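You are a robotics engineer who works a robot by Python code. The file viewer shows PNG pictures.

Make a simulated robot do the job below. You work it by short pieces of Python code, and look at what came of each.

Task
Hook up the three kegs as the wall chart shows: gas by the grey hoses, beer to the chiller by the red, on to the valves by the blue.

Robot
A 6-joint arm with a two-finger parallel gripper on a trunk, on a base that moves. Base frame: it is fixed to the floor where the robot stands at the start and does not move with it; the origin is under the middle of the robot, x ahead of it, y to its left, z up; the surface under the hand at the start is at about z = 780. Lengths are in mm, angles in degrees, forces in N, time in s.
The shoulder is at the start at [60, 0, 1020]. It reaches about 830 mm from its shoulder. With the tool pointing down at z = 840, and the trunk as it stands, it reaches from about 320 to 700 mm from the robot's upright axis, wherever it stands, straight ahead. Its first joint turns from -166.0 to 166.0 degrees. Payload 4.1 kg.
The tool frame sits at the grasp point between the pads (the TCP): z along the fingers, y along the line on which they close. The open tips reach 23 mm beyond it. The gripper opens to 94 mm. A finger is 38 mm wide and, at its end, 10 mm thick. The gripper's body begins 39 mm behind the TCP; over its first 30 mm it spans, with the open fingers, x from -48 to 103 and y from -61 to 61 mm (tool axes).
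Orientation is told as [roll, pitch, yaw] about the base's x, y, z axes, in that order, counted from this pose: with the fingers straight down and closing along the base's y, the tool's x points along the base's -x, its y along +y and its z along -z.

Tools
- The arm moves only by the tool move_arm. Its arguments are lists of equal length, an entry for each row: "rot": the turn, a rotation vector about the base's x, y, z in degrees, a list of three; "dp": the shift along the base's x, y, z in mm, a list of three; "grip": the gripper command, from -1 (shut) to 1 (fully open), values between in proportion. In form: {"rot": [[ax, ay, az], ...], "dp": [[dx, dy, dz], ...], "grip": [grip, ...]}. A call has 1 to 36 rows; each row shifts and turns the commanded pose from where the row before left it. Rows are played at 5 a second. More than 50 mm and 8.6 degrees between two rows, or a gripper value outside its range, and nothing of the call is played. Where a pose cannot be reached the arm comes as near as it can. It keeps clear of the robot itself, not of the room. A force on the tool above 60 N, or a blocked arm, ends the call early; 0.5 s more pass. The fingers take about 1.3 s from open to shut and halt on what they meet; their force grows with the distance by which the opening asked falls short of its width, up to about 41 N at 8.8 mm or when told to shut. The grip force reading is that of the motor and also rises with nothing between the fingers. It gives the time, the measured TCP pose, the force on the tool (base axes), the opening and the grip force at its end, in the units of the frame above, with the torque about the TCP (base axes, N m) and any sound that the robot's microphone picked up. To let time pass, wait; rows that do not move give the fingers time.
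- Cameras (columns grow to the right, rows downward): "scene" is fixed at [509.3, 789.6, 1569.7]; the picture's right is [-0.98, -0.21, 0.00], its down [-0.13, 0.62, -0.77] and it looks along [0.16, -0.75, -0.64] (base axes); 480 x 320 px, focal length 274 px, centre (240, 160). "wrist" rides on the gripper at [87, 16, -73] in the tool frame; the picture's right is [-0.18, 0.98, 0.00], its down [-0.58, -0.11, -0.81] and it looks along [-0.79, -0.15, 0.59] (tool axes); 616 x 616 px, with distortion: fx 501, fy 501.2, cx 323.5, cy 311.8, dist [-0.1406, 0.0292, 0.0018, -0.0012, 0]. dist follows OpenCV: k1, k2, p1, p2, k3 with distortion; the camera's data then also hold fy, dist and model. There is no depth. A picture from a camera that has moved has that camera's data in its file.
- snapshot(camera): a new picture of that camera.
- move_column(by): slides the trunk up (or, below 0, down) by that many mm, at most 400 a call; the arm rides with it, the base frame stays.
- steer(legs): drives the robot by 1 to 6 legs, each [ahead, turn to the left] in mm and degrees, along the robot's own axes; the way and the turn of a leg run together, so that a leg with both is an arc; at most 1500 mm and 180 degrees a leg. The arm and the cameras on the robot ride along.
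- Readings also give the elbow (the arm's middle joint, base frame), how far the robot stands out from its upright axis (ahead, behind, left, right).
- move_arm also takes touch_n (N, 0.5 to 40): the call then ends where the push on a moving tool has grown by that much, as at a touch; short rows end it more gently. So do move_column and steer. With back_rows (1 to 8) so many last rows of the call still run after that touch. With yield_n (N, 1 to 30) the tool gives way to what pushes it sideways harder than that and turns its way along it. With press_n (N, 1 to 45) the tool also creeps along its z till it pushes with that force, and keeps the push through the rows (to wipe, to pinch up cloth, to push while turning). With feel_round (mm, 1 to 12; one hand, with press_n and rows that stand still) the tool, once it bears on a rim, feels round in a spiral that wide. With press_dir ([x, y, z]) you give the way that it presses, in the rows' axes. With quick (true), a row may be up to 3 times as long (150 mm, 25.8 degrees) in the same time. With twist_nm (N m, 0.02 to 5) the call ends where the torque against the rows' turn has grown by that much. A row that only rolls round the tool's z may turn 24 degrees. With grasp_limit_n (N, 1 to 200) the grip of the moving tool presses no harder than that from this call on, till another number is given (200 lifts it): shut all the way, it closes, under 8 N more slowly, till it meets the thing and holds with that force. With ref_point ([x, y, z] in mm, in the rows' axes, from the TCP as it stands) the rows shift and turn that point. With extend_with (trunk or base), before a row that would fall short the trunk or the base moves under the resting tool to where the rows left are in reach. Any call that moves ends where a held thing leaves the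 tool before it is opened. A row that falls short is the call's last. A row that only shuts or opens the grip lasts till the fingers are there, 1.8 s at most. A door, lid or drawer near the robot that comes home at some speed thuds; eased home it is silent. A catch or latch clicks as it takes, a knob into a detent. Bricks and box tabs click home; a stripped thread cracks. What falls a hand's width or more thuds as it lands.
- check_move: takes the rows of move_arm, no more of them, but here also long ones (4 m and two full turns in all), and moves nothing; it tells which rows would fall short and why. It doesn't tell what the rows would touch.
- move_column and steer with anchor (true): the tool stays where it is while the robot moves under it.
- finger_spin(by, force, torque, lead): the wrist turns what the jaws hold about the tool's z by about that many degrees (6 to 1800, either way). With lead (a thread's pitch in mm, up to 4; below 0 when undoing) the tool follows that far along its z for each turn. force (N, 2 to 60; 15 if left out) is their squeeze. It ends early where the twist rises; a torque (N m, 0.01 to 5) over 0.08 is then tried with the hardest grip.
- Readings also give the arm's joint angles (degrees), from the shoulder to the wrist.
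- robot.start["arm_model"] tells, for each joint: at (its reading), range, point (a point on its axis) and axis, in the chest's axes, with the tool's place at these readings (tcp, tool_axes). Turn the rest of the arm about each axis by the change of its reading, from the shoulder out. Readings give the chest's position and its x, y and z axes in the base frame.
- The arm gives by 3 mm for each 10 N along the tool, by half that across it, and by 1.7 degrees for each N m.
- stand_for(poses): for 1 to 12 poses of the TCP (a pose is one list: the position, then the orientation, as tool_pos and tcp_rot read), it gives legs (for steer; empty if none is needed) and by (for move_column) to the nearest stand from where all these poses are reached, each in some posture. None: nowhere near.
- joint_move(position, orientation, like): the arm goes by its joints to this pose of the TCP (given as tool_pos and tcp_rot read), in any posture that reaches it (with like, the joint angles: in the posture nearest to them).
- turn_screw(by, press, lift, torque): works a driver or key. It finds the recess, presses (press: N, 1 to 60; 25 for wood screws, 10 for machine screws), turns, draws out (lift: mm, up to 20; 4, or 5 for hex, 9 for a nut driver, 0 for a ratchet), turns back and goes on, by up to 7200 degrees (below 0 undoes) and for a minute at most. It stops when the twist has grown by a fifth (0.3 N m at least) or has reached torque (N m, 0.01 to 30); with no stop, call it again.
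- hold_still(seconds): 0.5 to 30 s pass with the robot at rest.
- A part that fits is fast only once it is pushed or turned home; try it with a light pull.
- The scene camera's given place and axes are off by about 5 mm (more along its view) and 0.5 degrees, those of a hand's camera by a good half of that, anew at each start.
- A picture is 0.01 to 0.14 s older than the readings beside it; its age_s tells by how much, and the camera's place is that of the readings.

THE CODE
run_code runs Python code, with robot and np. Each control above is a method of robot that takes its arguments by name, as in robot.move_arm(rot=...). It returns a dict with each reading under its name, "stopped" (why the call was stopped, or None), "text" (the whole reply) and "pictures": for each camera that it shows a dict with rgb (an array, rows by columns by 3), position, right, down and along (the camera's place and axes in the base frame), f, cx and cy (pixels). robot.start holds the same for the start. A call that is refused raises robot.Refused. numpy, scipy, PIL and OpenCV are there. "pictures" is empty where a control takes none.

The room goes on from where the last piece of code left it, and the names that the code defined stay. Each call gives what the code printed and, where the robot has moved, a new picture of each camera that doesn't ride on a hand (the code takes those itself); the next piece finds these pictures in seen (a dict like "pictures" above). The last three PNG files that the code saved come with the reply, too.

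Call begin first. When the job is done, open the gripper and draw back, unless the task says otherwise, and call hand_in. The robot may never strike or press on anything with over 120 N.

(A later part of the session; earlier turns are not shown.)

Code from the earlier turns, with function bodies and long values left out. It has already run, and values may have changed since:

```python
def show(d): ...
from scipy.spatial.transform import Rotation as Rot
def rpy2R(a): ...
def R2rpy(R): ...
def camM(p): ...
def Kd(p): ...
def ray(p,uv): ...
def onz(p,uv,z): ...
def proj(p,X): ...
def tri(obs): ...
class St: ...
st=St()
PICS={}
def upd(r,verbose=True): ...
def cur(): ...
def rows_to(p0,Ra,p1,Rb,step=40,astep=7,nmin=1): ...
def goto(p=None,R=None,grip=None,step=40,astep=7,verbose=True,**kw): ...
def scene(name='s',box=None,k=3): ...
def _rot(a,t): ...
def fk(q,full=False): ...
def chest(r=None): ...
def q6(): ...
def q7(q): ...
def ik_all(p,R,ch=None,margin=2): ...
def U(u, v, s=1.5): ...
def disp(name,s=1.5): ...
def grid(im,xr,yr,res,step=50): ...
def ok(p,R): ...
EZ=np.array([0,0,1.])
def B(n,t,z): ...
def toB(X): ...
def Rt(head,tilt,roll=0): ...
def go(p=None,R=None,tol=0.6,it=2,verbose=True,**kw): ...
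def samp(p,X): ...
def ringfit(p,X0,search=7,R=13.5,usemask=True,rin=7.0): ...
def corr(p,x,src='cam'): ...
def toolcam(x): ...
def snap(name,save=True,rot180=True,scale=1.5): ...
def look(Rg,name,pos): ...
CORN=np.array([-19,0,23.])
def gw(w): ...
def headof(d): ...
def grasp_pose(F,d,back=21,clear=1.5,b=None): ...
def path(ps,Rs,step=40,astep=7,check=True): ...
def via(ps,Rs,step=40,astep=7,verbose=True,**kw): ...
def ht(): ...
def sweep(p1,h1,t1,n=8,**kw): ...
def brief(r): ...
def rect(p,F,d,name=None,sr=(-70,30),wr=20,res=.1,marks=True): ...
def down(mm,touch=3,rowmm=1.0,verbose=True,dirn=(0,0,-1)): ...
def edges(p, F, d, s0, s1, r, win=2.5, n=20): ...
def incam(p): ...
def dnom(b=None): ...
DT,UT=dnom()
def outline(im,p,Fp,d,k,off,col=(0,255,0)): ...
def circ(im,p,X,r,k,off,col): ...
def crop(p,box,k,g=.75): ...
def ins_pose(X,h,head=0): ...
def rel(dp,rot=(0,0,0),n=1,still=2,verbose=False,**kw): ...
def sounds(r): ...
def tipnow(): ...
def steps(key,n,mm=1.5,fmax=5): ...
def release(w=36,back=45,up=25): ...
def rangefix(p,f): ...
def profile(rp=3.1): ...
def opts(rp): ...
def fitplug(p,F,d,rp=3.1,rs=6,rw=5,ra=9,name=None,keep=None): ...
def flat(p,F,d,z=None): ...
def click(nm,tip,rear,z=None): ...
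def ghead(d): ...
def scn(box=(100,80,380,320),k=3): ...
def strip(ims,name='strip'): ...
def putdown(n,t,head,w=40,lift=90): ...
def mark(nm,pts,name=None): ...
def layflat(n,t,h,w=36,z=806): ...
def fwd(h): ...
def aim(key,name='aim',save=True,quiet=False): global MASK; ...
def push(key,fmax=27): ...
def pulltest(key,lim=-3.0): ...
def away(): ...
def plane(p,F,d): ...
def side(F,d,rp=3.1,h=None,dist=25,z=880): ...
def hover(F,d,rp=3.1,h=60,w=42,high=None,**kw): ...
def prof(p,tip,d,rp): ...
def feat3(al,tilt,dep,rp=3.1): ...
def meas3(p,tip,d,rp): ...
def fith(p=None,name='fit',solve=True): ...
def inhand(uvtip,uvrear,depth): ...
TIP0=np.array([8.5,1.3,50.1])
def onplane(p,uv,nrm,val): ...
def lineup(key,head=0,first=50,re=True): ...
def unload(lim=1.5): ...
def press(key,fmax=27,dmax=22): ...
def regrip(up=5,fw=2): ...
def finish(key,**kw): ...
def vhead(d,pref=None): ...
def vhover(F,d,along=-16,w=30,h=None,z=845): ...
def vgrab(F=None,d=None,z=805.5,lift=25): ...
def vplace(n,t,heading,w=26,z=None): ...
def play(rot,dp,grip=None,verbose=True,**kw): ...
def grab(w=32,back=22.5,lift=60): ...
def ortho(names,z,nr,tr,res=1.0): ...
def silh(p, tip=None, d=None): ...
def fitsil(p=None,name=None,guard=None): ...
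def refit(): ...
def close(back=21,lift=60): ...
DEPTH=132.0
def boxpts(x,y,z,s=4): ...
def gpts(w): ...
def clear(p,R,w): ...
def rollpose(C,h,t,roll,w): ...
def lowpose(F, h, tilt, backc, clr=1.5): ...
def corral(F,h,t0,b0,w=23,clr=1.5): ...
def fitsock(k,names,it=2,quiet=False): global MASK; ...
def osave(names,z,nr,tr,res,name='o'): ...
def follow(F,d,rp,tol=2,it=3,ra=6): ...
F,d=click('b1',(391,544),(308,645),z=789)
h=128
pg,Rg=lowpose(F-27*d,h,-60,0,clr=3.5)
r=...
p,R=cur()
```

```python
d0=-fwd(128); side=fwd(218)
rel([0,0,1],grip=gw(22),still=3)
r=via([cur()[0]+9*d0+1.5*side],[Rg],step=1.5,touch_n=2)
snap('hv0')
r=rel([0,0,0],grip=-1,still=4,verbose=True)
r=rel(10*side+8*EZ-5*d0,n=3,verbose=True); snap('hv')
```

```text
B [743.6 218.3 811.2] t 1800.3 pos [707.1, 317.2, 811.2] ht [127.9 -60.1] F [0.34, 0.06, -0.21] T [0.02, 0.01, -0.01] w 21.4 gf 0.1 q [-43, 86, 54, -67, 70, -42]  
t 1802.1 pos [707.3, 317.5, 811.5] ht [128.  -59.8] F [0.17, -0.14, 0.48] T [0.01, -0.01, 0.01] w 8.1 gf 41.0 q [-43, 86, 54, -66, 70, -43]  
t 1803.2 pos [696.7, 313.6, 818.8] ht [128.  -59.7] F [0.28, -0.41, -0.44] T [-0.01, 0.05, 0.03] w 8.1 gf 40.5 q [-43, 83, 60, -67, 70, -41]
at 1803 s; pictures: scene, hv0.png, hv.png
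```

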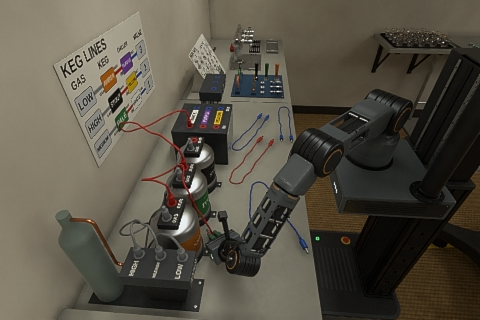

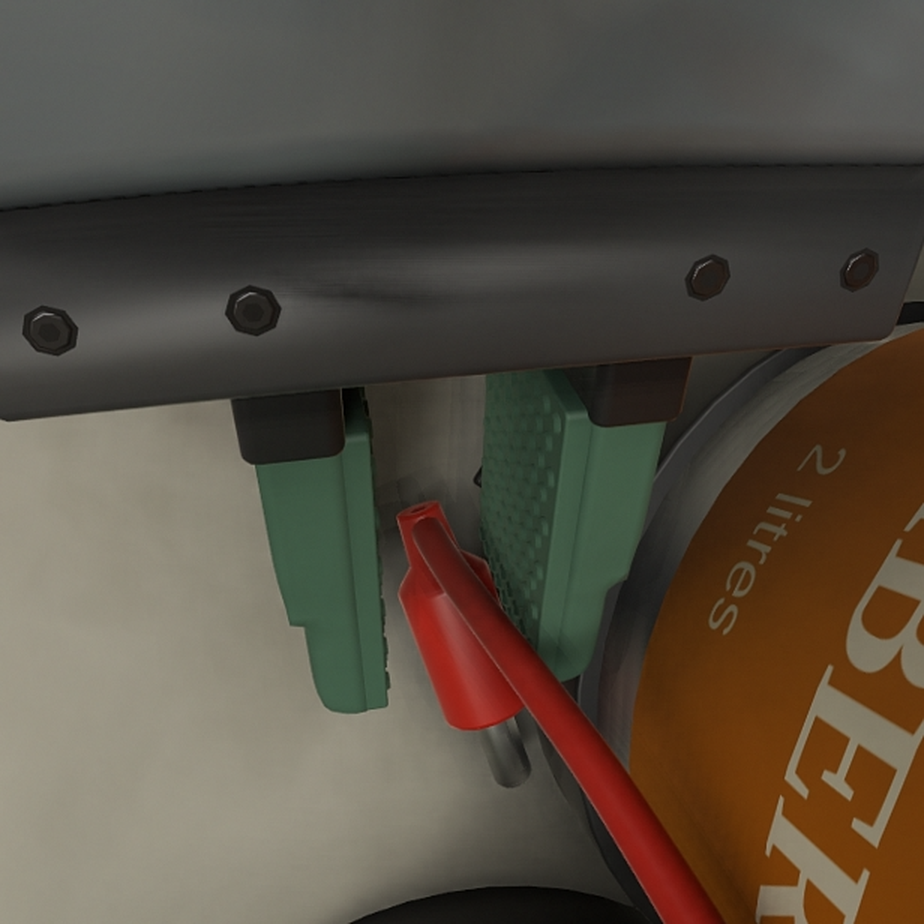

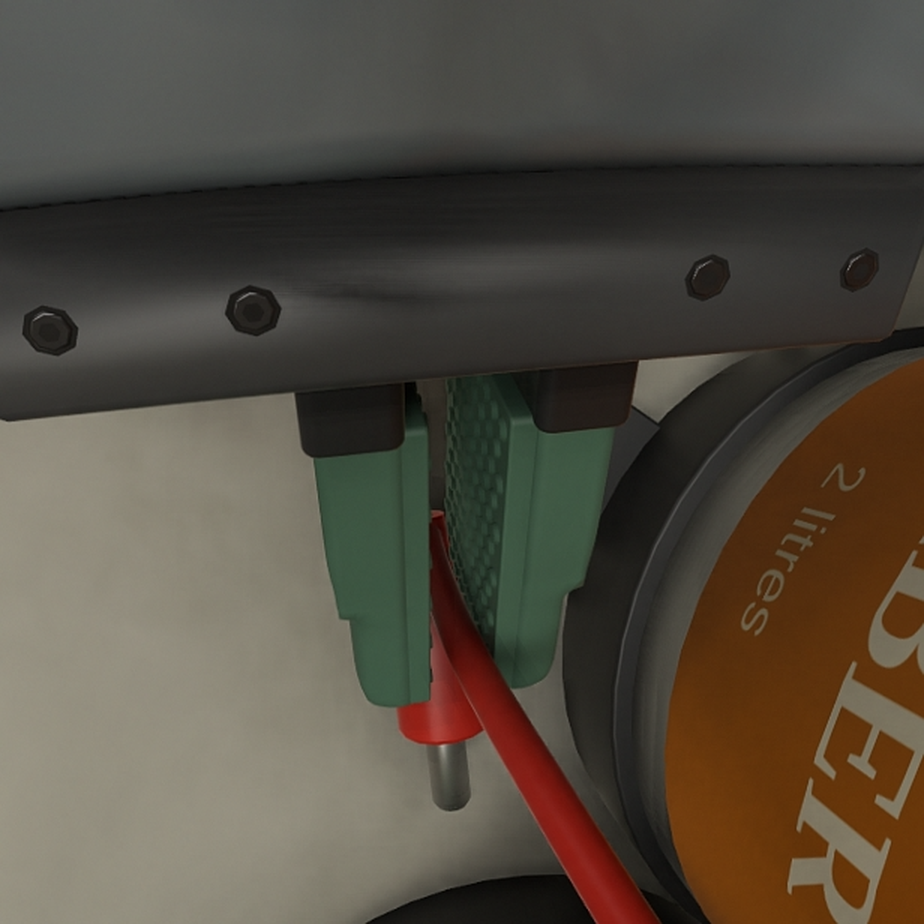

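```python
h=150; p,R=lowpose(B(725,175,788),h,-60,35,clr=25); r=via([p],[R],step=8,astep=4,touch_n=3)
snap('hv0')
h=162; p,R=lowpose(B(722,125,788),h,-60,35,clr=12); r=via([p],[R],step=8,astep=4,touch_n=3)
snap('hv'); scn((130,140,320,290),5).save('s.png')
```

```text
B [688.1 198.5 832.8] t 1805.9 pos [654.8, 290.0, 832.8] ht [149.8 -60. ] F [0.49, 0.16, 0.01] T [0.01, 0.05, 0.01] w 8.0 gf 41.3 q [-45, 69, 93, -94, 57, -21]  
B [677.4 138.8 819.4] t 1808.9 pos [652.3, 229.5, 819.4] ht [161.8 -60.1] F [-0.21, -0.2, 0.19] T [-0.03, 0.02, 0.02] w 8.0 gf 40.9 q [-38, 67, 108, -122, 57, -5]
at 1809 s; pictures: scene, hv0.png, hv.png, s.png
```

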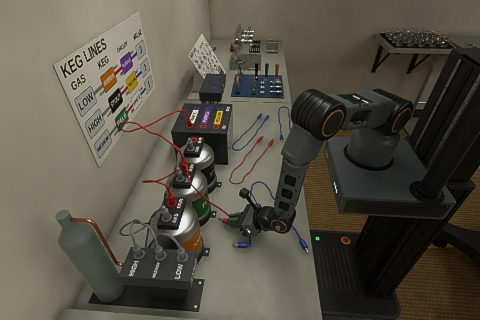

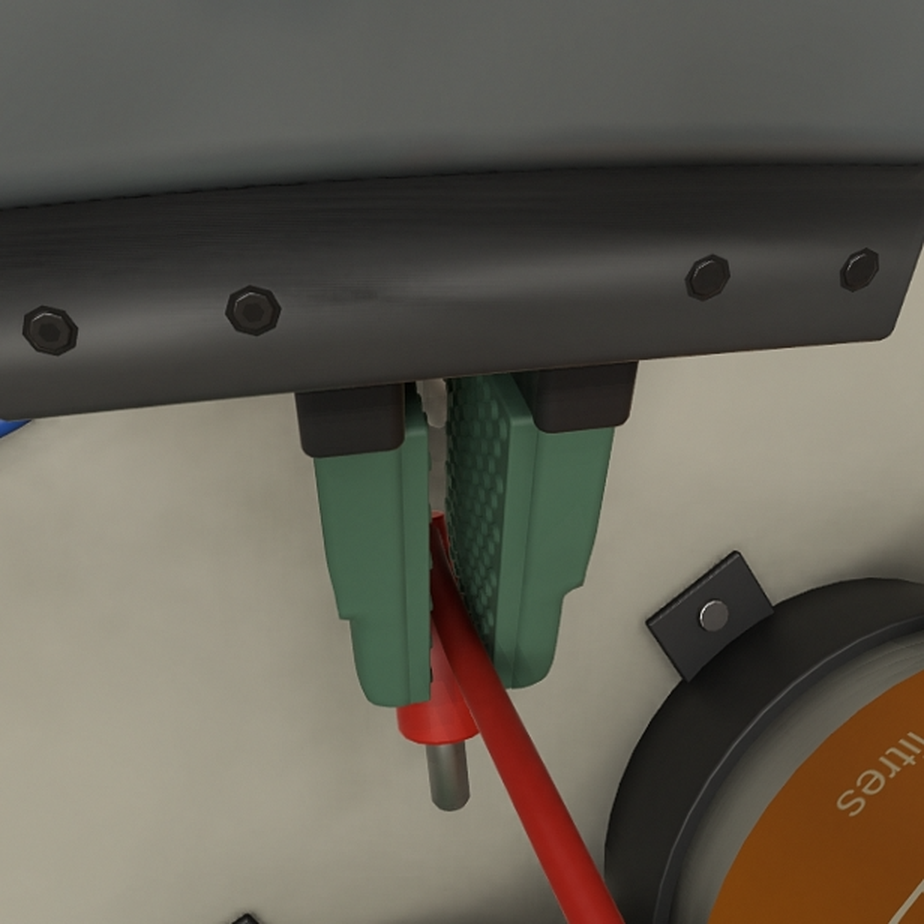

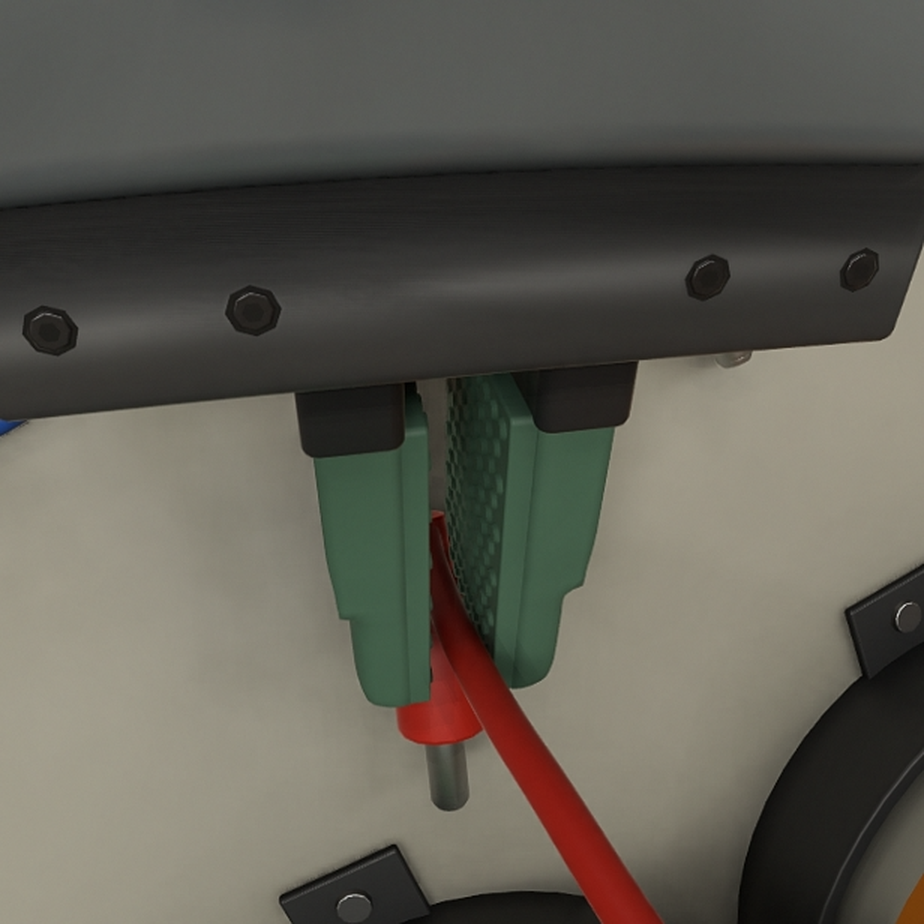

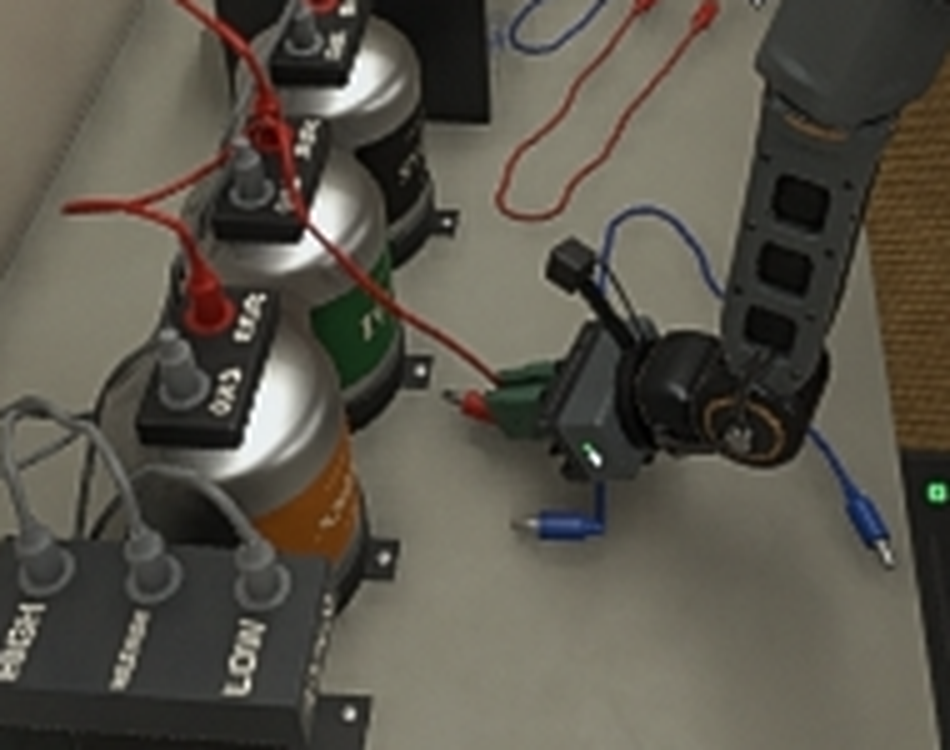

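```python
p,R=cur(); cz=(p+R@CORN)[2]
tip=onz(PICS['hv'],U(449,809),cz+5); print('tip',toB(tip),'ahead of corner',(tip-(p+R@CORN))@-fwd(162))
h=162; goal=B(849,88,0)+78*fwd(h)
dp=goal-tip; dp[2]=784.5-cz
r=via([p+dp+6*fwd(h)],[R],step=6,touch_n=2.5)
r=via([p+dp],[R],step=1.5,touch_n=2)
snap('hv0')
rel([0,0,0],grip=gw(23),still=5); snap('hv')
```

```text
tip [740.2 116.6 796.5] ahead of corner 56.158802595906664
B [707.8 136.5 812.8] t 1810.7 pos [682.7, 231.3, 812.8] ht [161.9 -60.1] F [-0.49, 0.2, -0.26] T [-0.01, 0.01, -0.02] w 8.0 gf 41.4 q [-35, 69, 103, -123, 55, -8]  
B [710.8 134.9 812.8] t 1812.1 pos [685.9, 230.1, 812.8] ht [161.8 -60.1] F [0.94, -0.05, -0.34] T [0.0, 0.0, -0.04] w 8.0 gf 40.8 q [-34, 69, 102, -123, 55, -8]
at 1814 s; pictures: scene, hv0.png, hv.png
```

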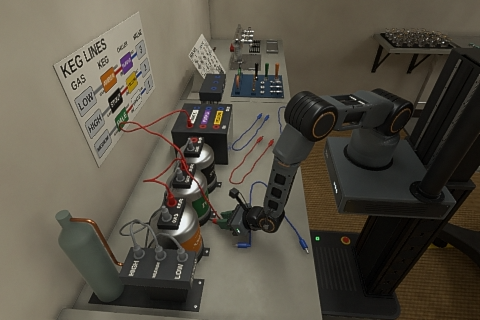

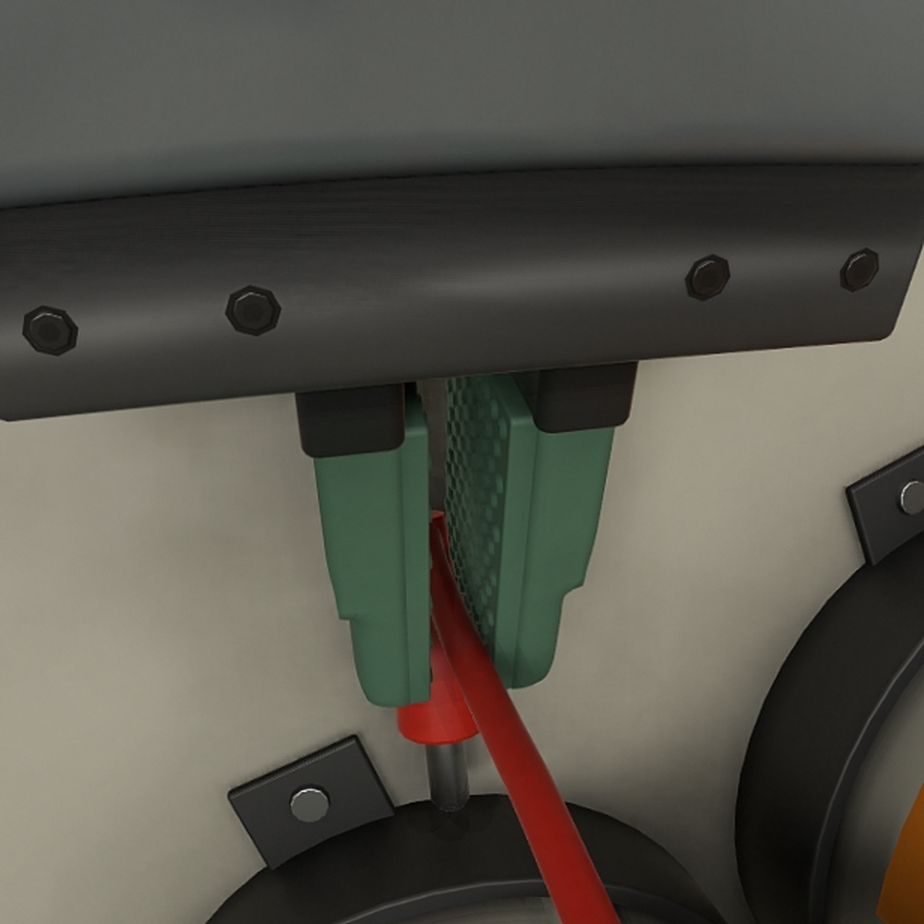

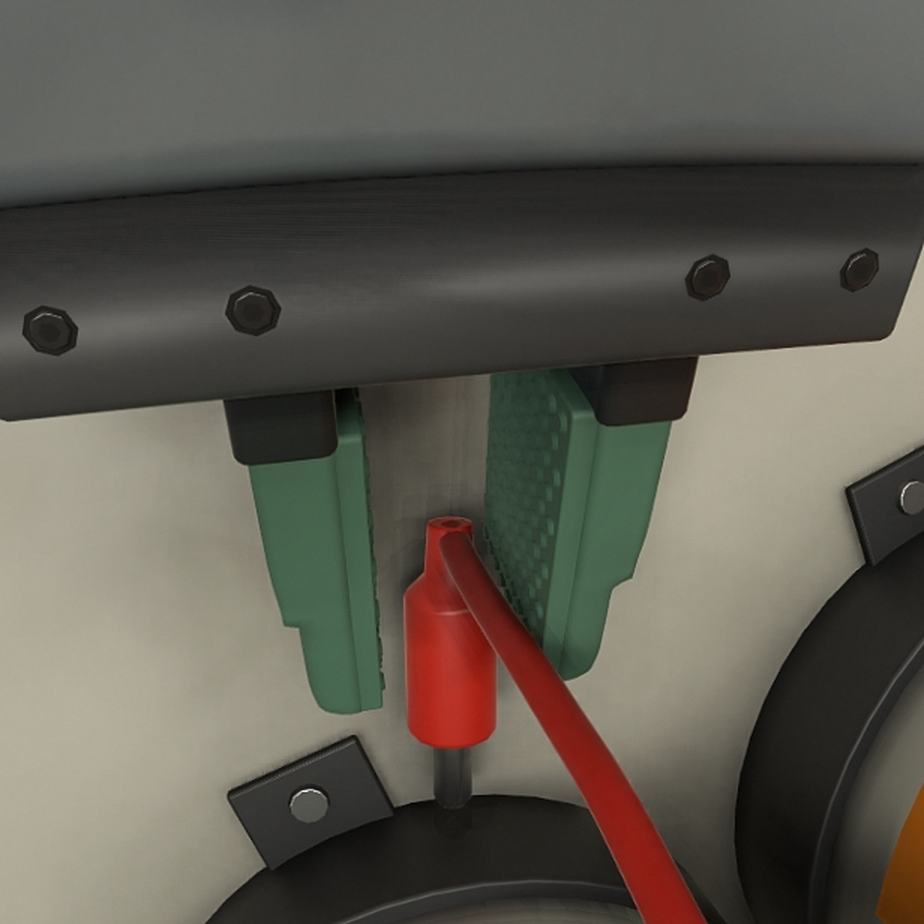

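```python
d0=-fwd(162); left=fwd(72)
p,R=cur()
r=via([p+16*d0+1.5*left],[R],step=2,touch_n=3)
snap('hv0')
r=down(8,verbose=False); p,R=cur(); print('corner z',round((p+R@CORN)[2],1),r['wrist_force'])
pic=snap('hv')
F,d=click('hv',(452,730),(440,440))
F2,d2,sc,x=fitplug(pic,p+R@CORN+21*d0+[0,0,8.5],d0,3.9,name='fit',ra=12,rs=8); print(x,sc,'back',(F2-(p+R@CORN))@d0)
```

```text
B [725.4 129.7 812.3] t 1816.3 pos [701.1, 226.9, 812.3] ht [161.9 -60.1] F [-0.06, 0.02, -0.01] T [-0.01, 0.0, 0.0] w 23.1 gf 0.0 q [-32, 70, 100, -124, 54, -10]  
  [stop] stopped in row 8: the force on the tool changed by as much a
corner z 780.6 [-0.5, -0.6, 0.7]
plug F [753.9 120.8 788. ] head -20.7 len 55.3
[ 3.2 -0.4 -4.9] 0.3757787181860101 back 24.135883129049642
at 1819 s; pictures: scene, hv0.png, hv.png, fit.png
```

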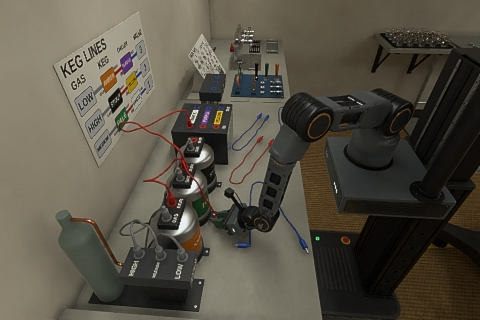

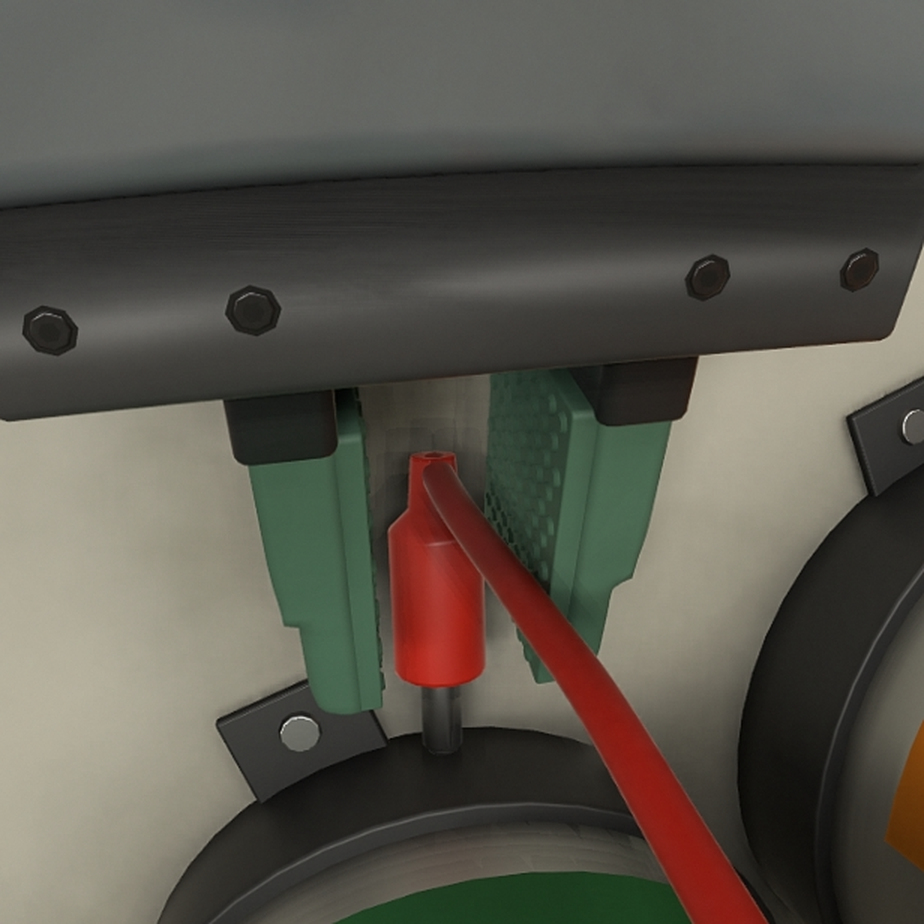

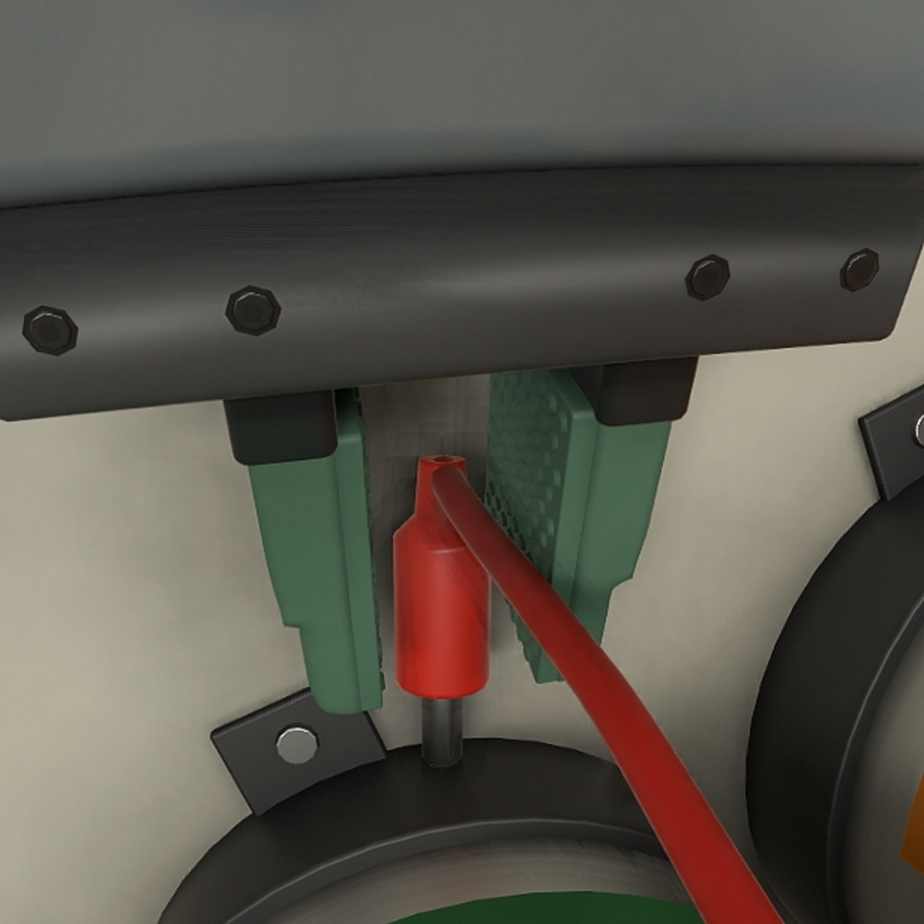

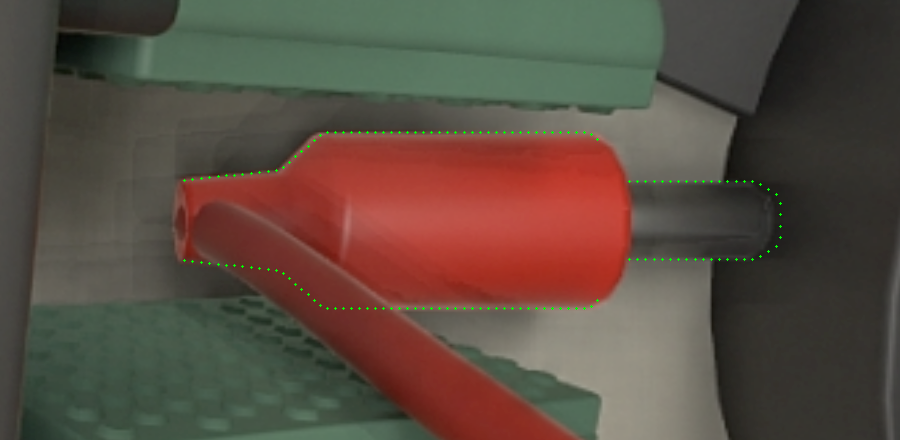

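```python
rel(np.r_[0,0,.7]+2*d0,still=2); snap('pre',save=False)
r=rel([0,0,0],grip=-1,still=4); print('width',r['gripper_width'],r['mean force'])
r=rel(-25*d0+10*EZ,n=4); r=rel(-20*d0+40*EZ,n=5,verbose=True)
st.rp=3.9; st.depth=DEPTH; st.tilt=0; st.d=DT.copy(); st.tip=TIP0+(22-20.5)*DT; fitsil(name='fit'); snap('hv')
```

```text
width 16.6 [-0.08, -0.24, 0.22]
t 1823.7 pos [659.9, 234.8, 856.9] ht [161.9 -60.1] F [0.19, 0.15, 0.15] T [0.01, 0.01, 0.03] w 16.6 gf 41.1 q [-38, 60, 111, -120, 55, -8]  
tilt -0.1  tip [10.1  1.4 55.7] along 42.8 side 0.6 q 0.79 1.28
at 1824 s; pictures: scene, fit.png, hv.png
```

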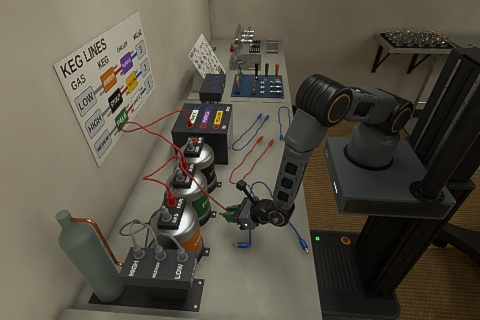

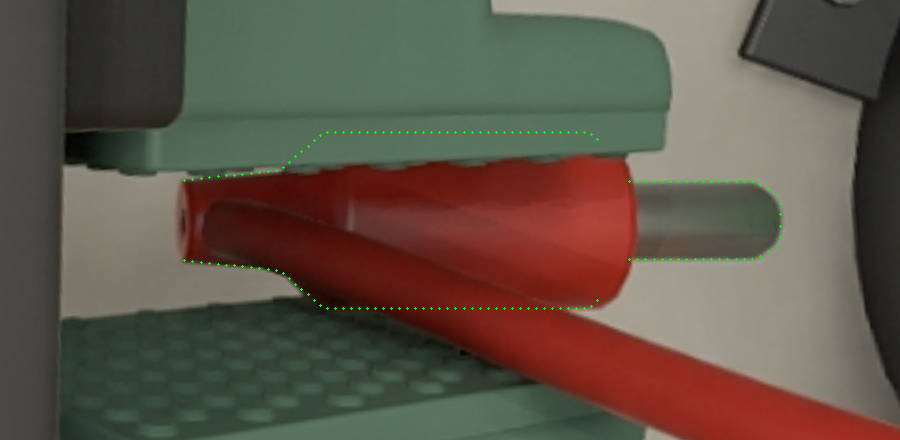

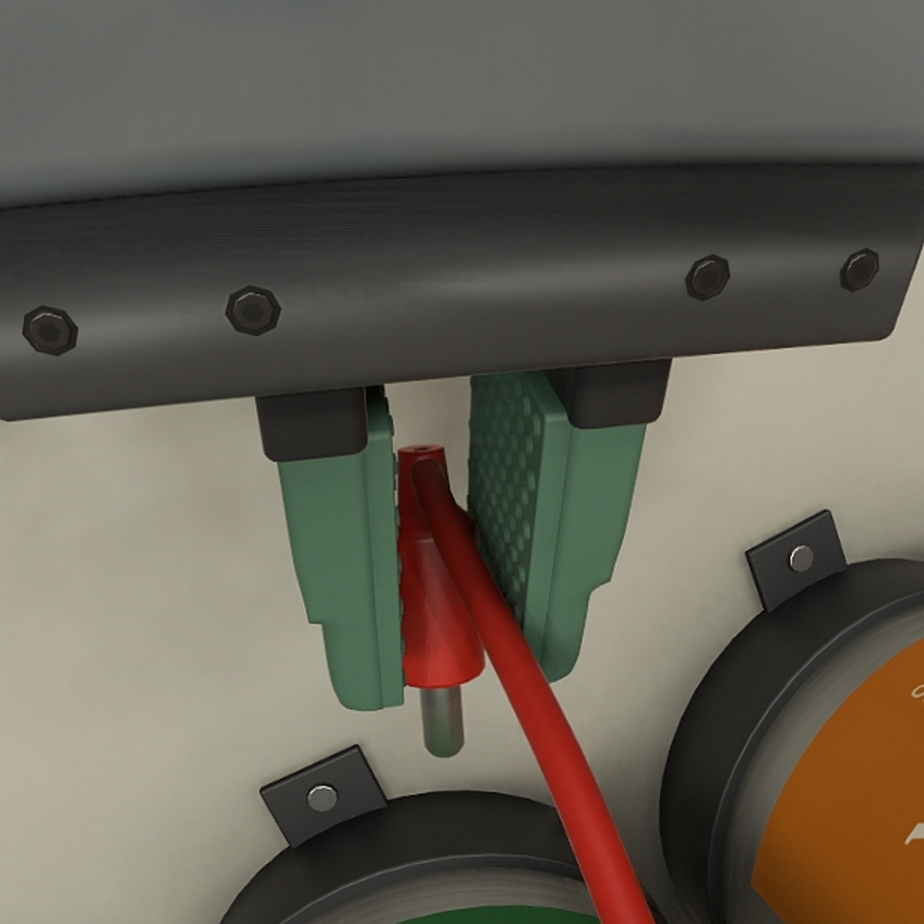

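```python
KEEP=(st.tip.copy(),st.d.copy())
r=sweep(B(640,130,1050),162,-55,step=15,touch_n=3); snap('hv0')
a=scn((100,40,340,290),3)
if not r['stopped']: r=sweep(B(640,120,1330),162,-35,step=15,touch_n=3)
b=scn((100,40,340,290),3); snap('hv')
strip([a,b])
```

```text
B [ 640.   128.7 1050. ] t 1832.3 pos [616.6, 214.4, 1050.0] ht [162.1 -55.1] F [0.57, -0.13, 0.09] T [0.0, 0.04, 0.0] w 16.6 gf 40.9 q [-39, 20, 131, -100, 44, -35]  
B [ 638.   120.1 1332.7] t 1844.1 pos [615.8, 205.6, 1332.7] ht [162.  -35.2] F [0.1, 0.1, -0.86] T [-0.03, 0.01, 0.02] w 16.6 gf 41.1 q [-32, -4, 98, -29, 65, -122]
at 1844 s; pictures: scene, hv0.png, hv.png, strip.png
```

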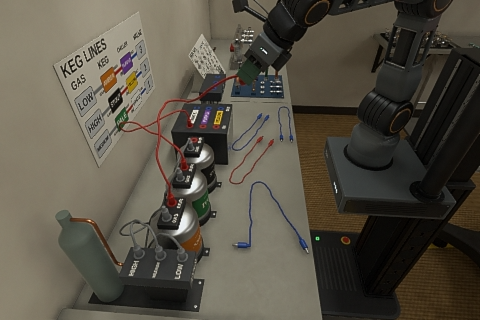

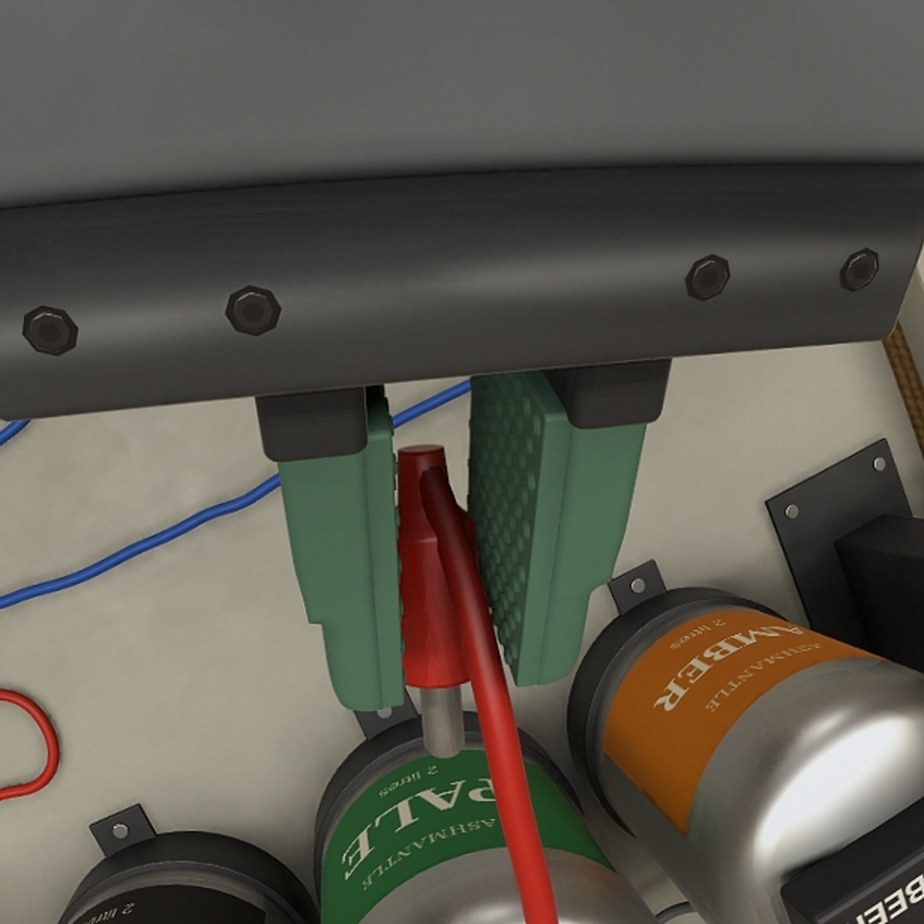

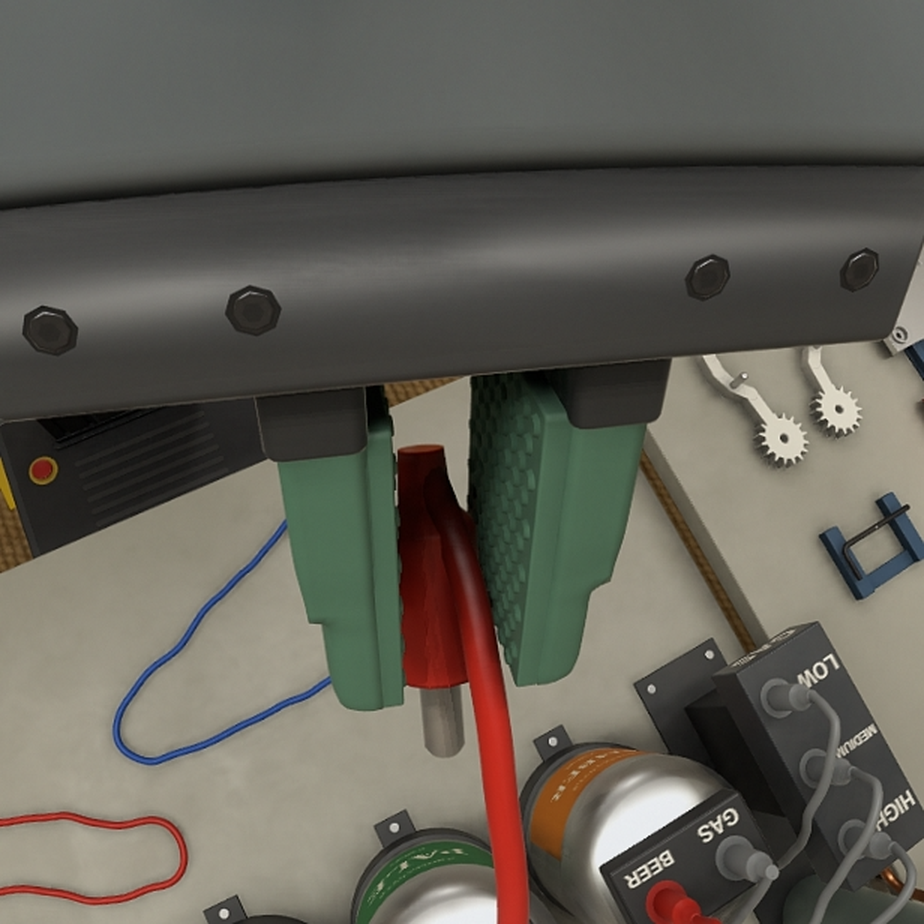

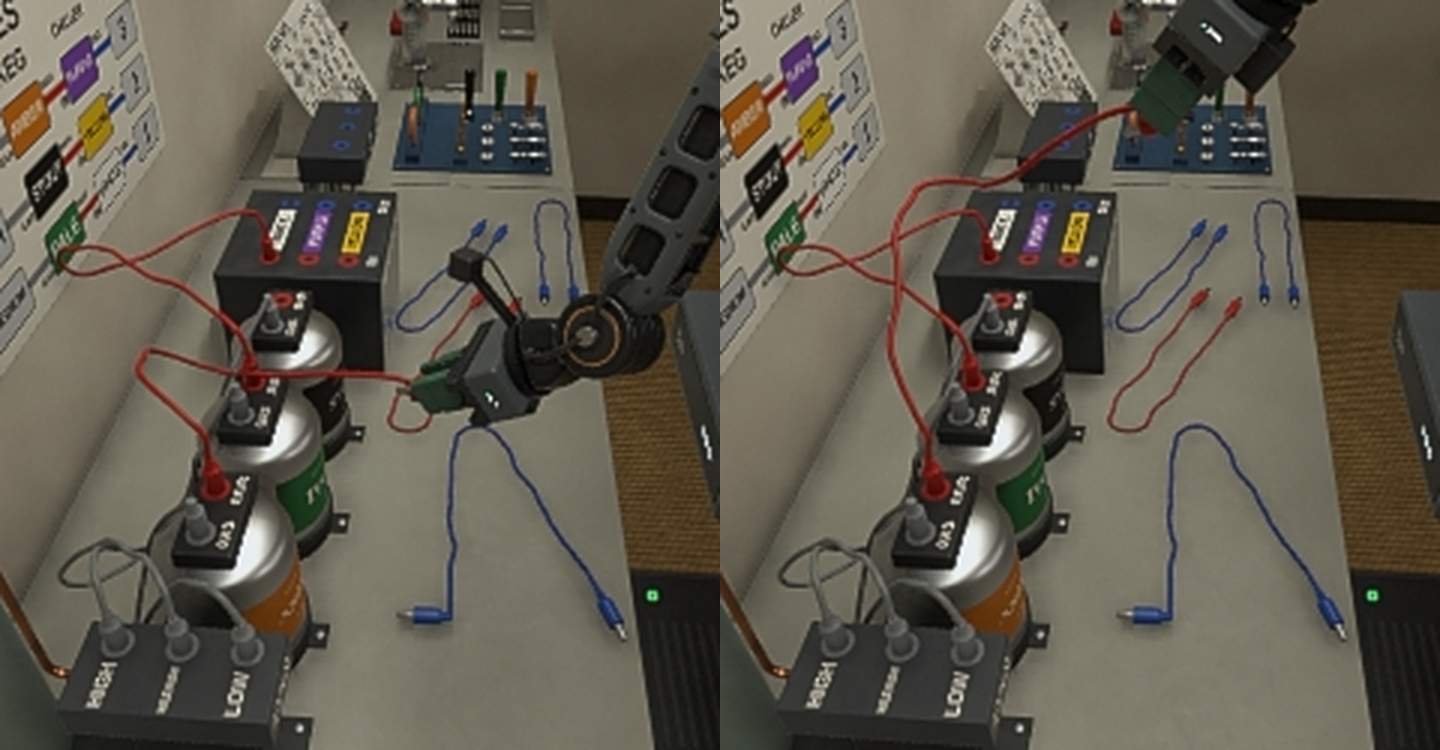

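```python
r=sweep(B(640,100,1380),178,-60,step=15,touch_n=3)
p,R=cur(); Rs=[R@Rot.from_rotvec([0,0,np.radians(a)]).as_matrix() for a in np.arange(15,241,15)]
print([np.round(ik_all(p,x)[0]).astype(int).tolist() for x in Rs[::3]])
snap('hv0')
r=via([p]*len(Rs),Rs,astep=6,touch_n=3)
snap('hv'); scn((100,0,340,290),3).save('s.png')
```

```text
B [ 641.6   98.6 1379.5] t 1846.8 pos [622.3, 184.8, 1379.5] ht [177.9 -59.5] F [0.03, -0.11, -0.15] T [-0.02, 0.01, -0.01] w 16.6 gf 41.2 q [-30, -16, 111, -46, 40, -124]  
[[-30, -16, 111, -46, 40, -109], [-30, -16, 111, -46, 40, -64], [-30, -16, 111, -46, 40, -19], [-30, -16, 111, -46, 40, 26], [-30, -16, 111, -46, 40, 71], [-30, -16, 111, -46, 40, 116]]
B [ 641.1  100.2 1379.3] t 1857.4 pos [621.6, 186.3, 1379.3] ht [-43.4  51.8] F [0.33, 0.26, -0.62] T [0.0, 0.01, 0.0] w 16.6 gf 40.7 q [-30, -16, 111, -46, 40, 116]
at 1857 s; pictures: scene, hv0.png, hv.png, s.png
```

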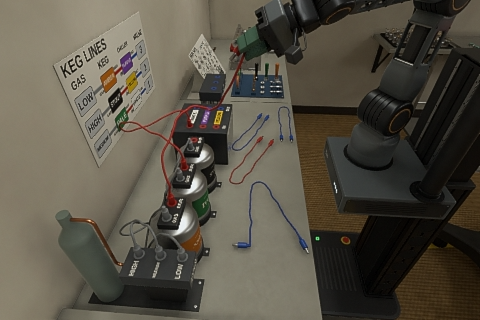

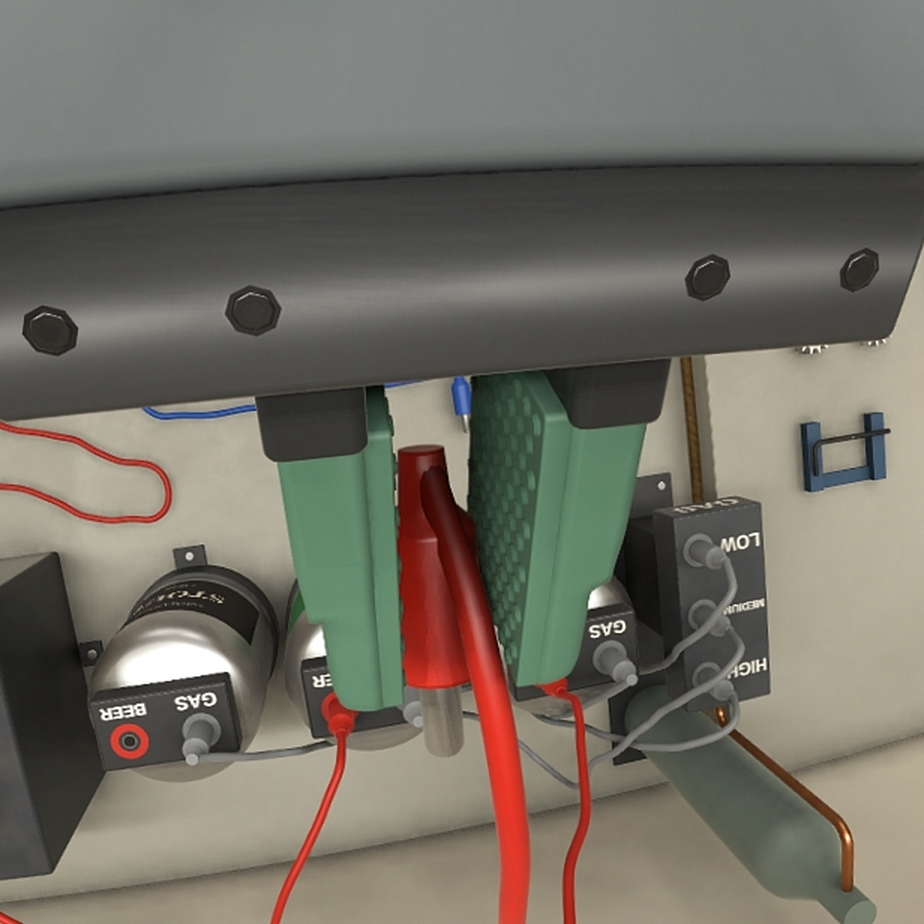

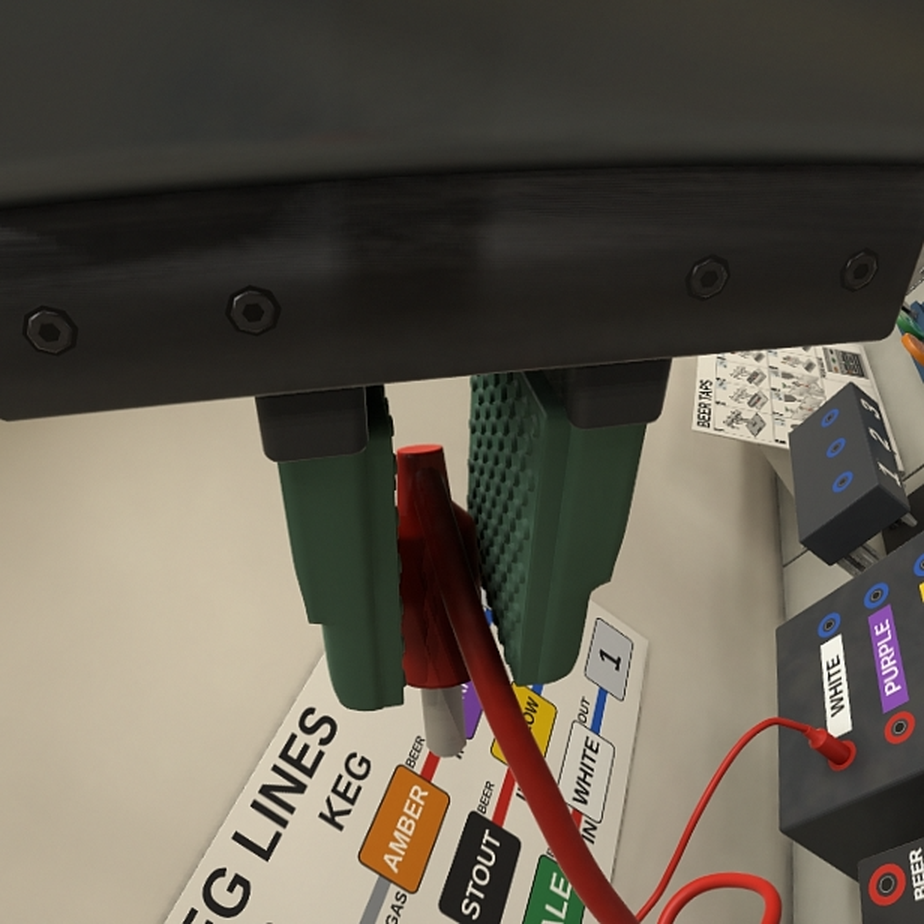

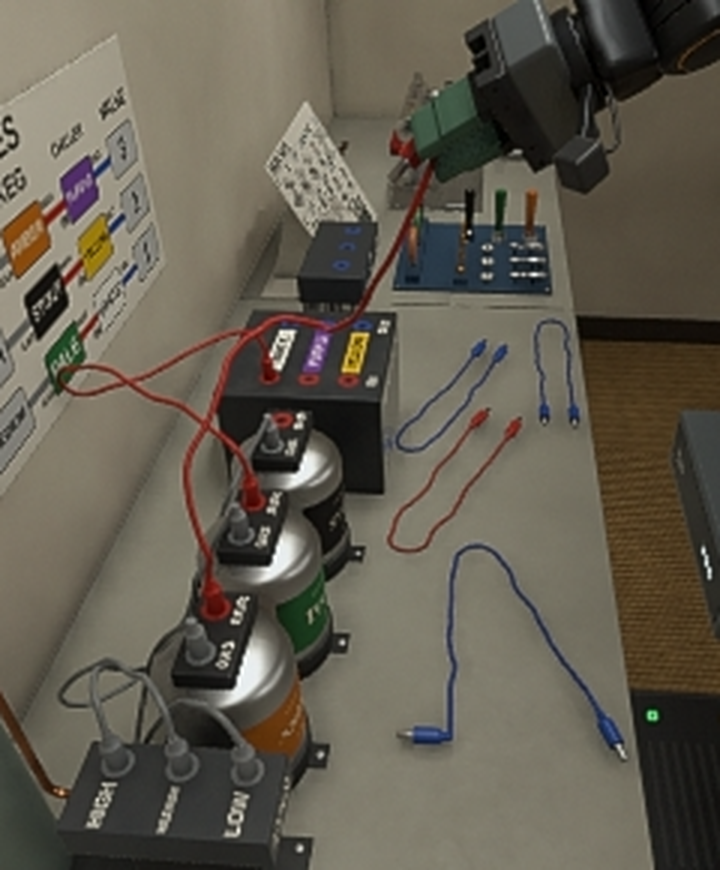

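```python
p,R=cur()
r=via([B(700,-40,1330)],[Rt(-55,45)],step=15,astep=5,touch_n=3)
if not r['stopped']: r=sweep(B(790,-180,1230),-60,35,step=15,touch_n=3)
a=scn((100,20,300,240),3); snap('hv0')
if not r['stopped']: r=sweep(B(830,-225,1080),-50,30,step=15,touch_n=3)
b=scn((100,20,300,240),3); snap('hv')
strip([a,b])
```

```text
B [ 698.2  -40.4 1330.9] t 1864.3 pos [697.2, 54.7, 1330.9] ht [-55.   44.7] F [-0.04, -0.06, -0.53] T [0.02, -0.02, 0.01] w 16.6 gf 41.4 q [-15, 4, 92, -44, 71, 80]  
B [ 789.2 -182.1 1228.2] t 1872.9 pos [806.6, -73.3, 1228.2] ht [-59.8  35. ] F [-0.26, 0.3, -0.48] T [0.0, -0.01, 0.01] w 16.6 gf 40.5 q [6, 25, 78, -33, 58, 67]  
B [ 831.9 -224.2 1079.6] t 1879.9 pos [854.6, -109.2, 1079.6] ht [-50.4  30.1] F [0.16, 0.31, -0.25] T [0.0, -0.01, 0.02] w 16.6 gf 40.7 q [12, 41, 77, -29, 41, 56]
at 1880 s; pictures: scene, hv0.png, hv.png, strip.png
```

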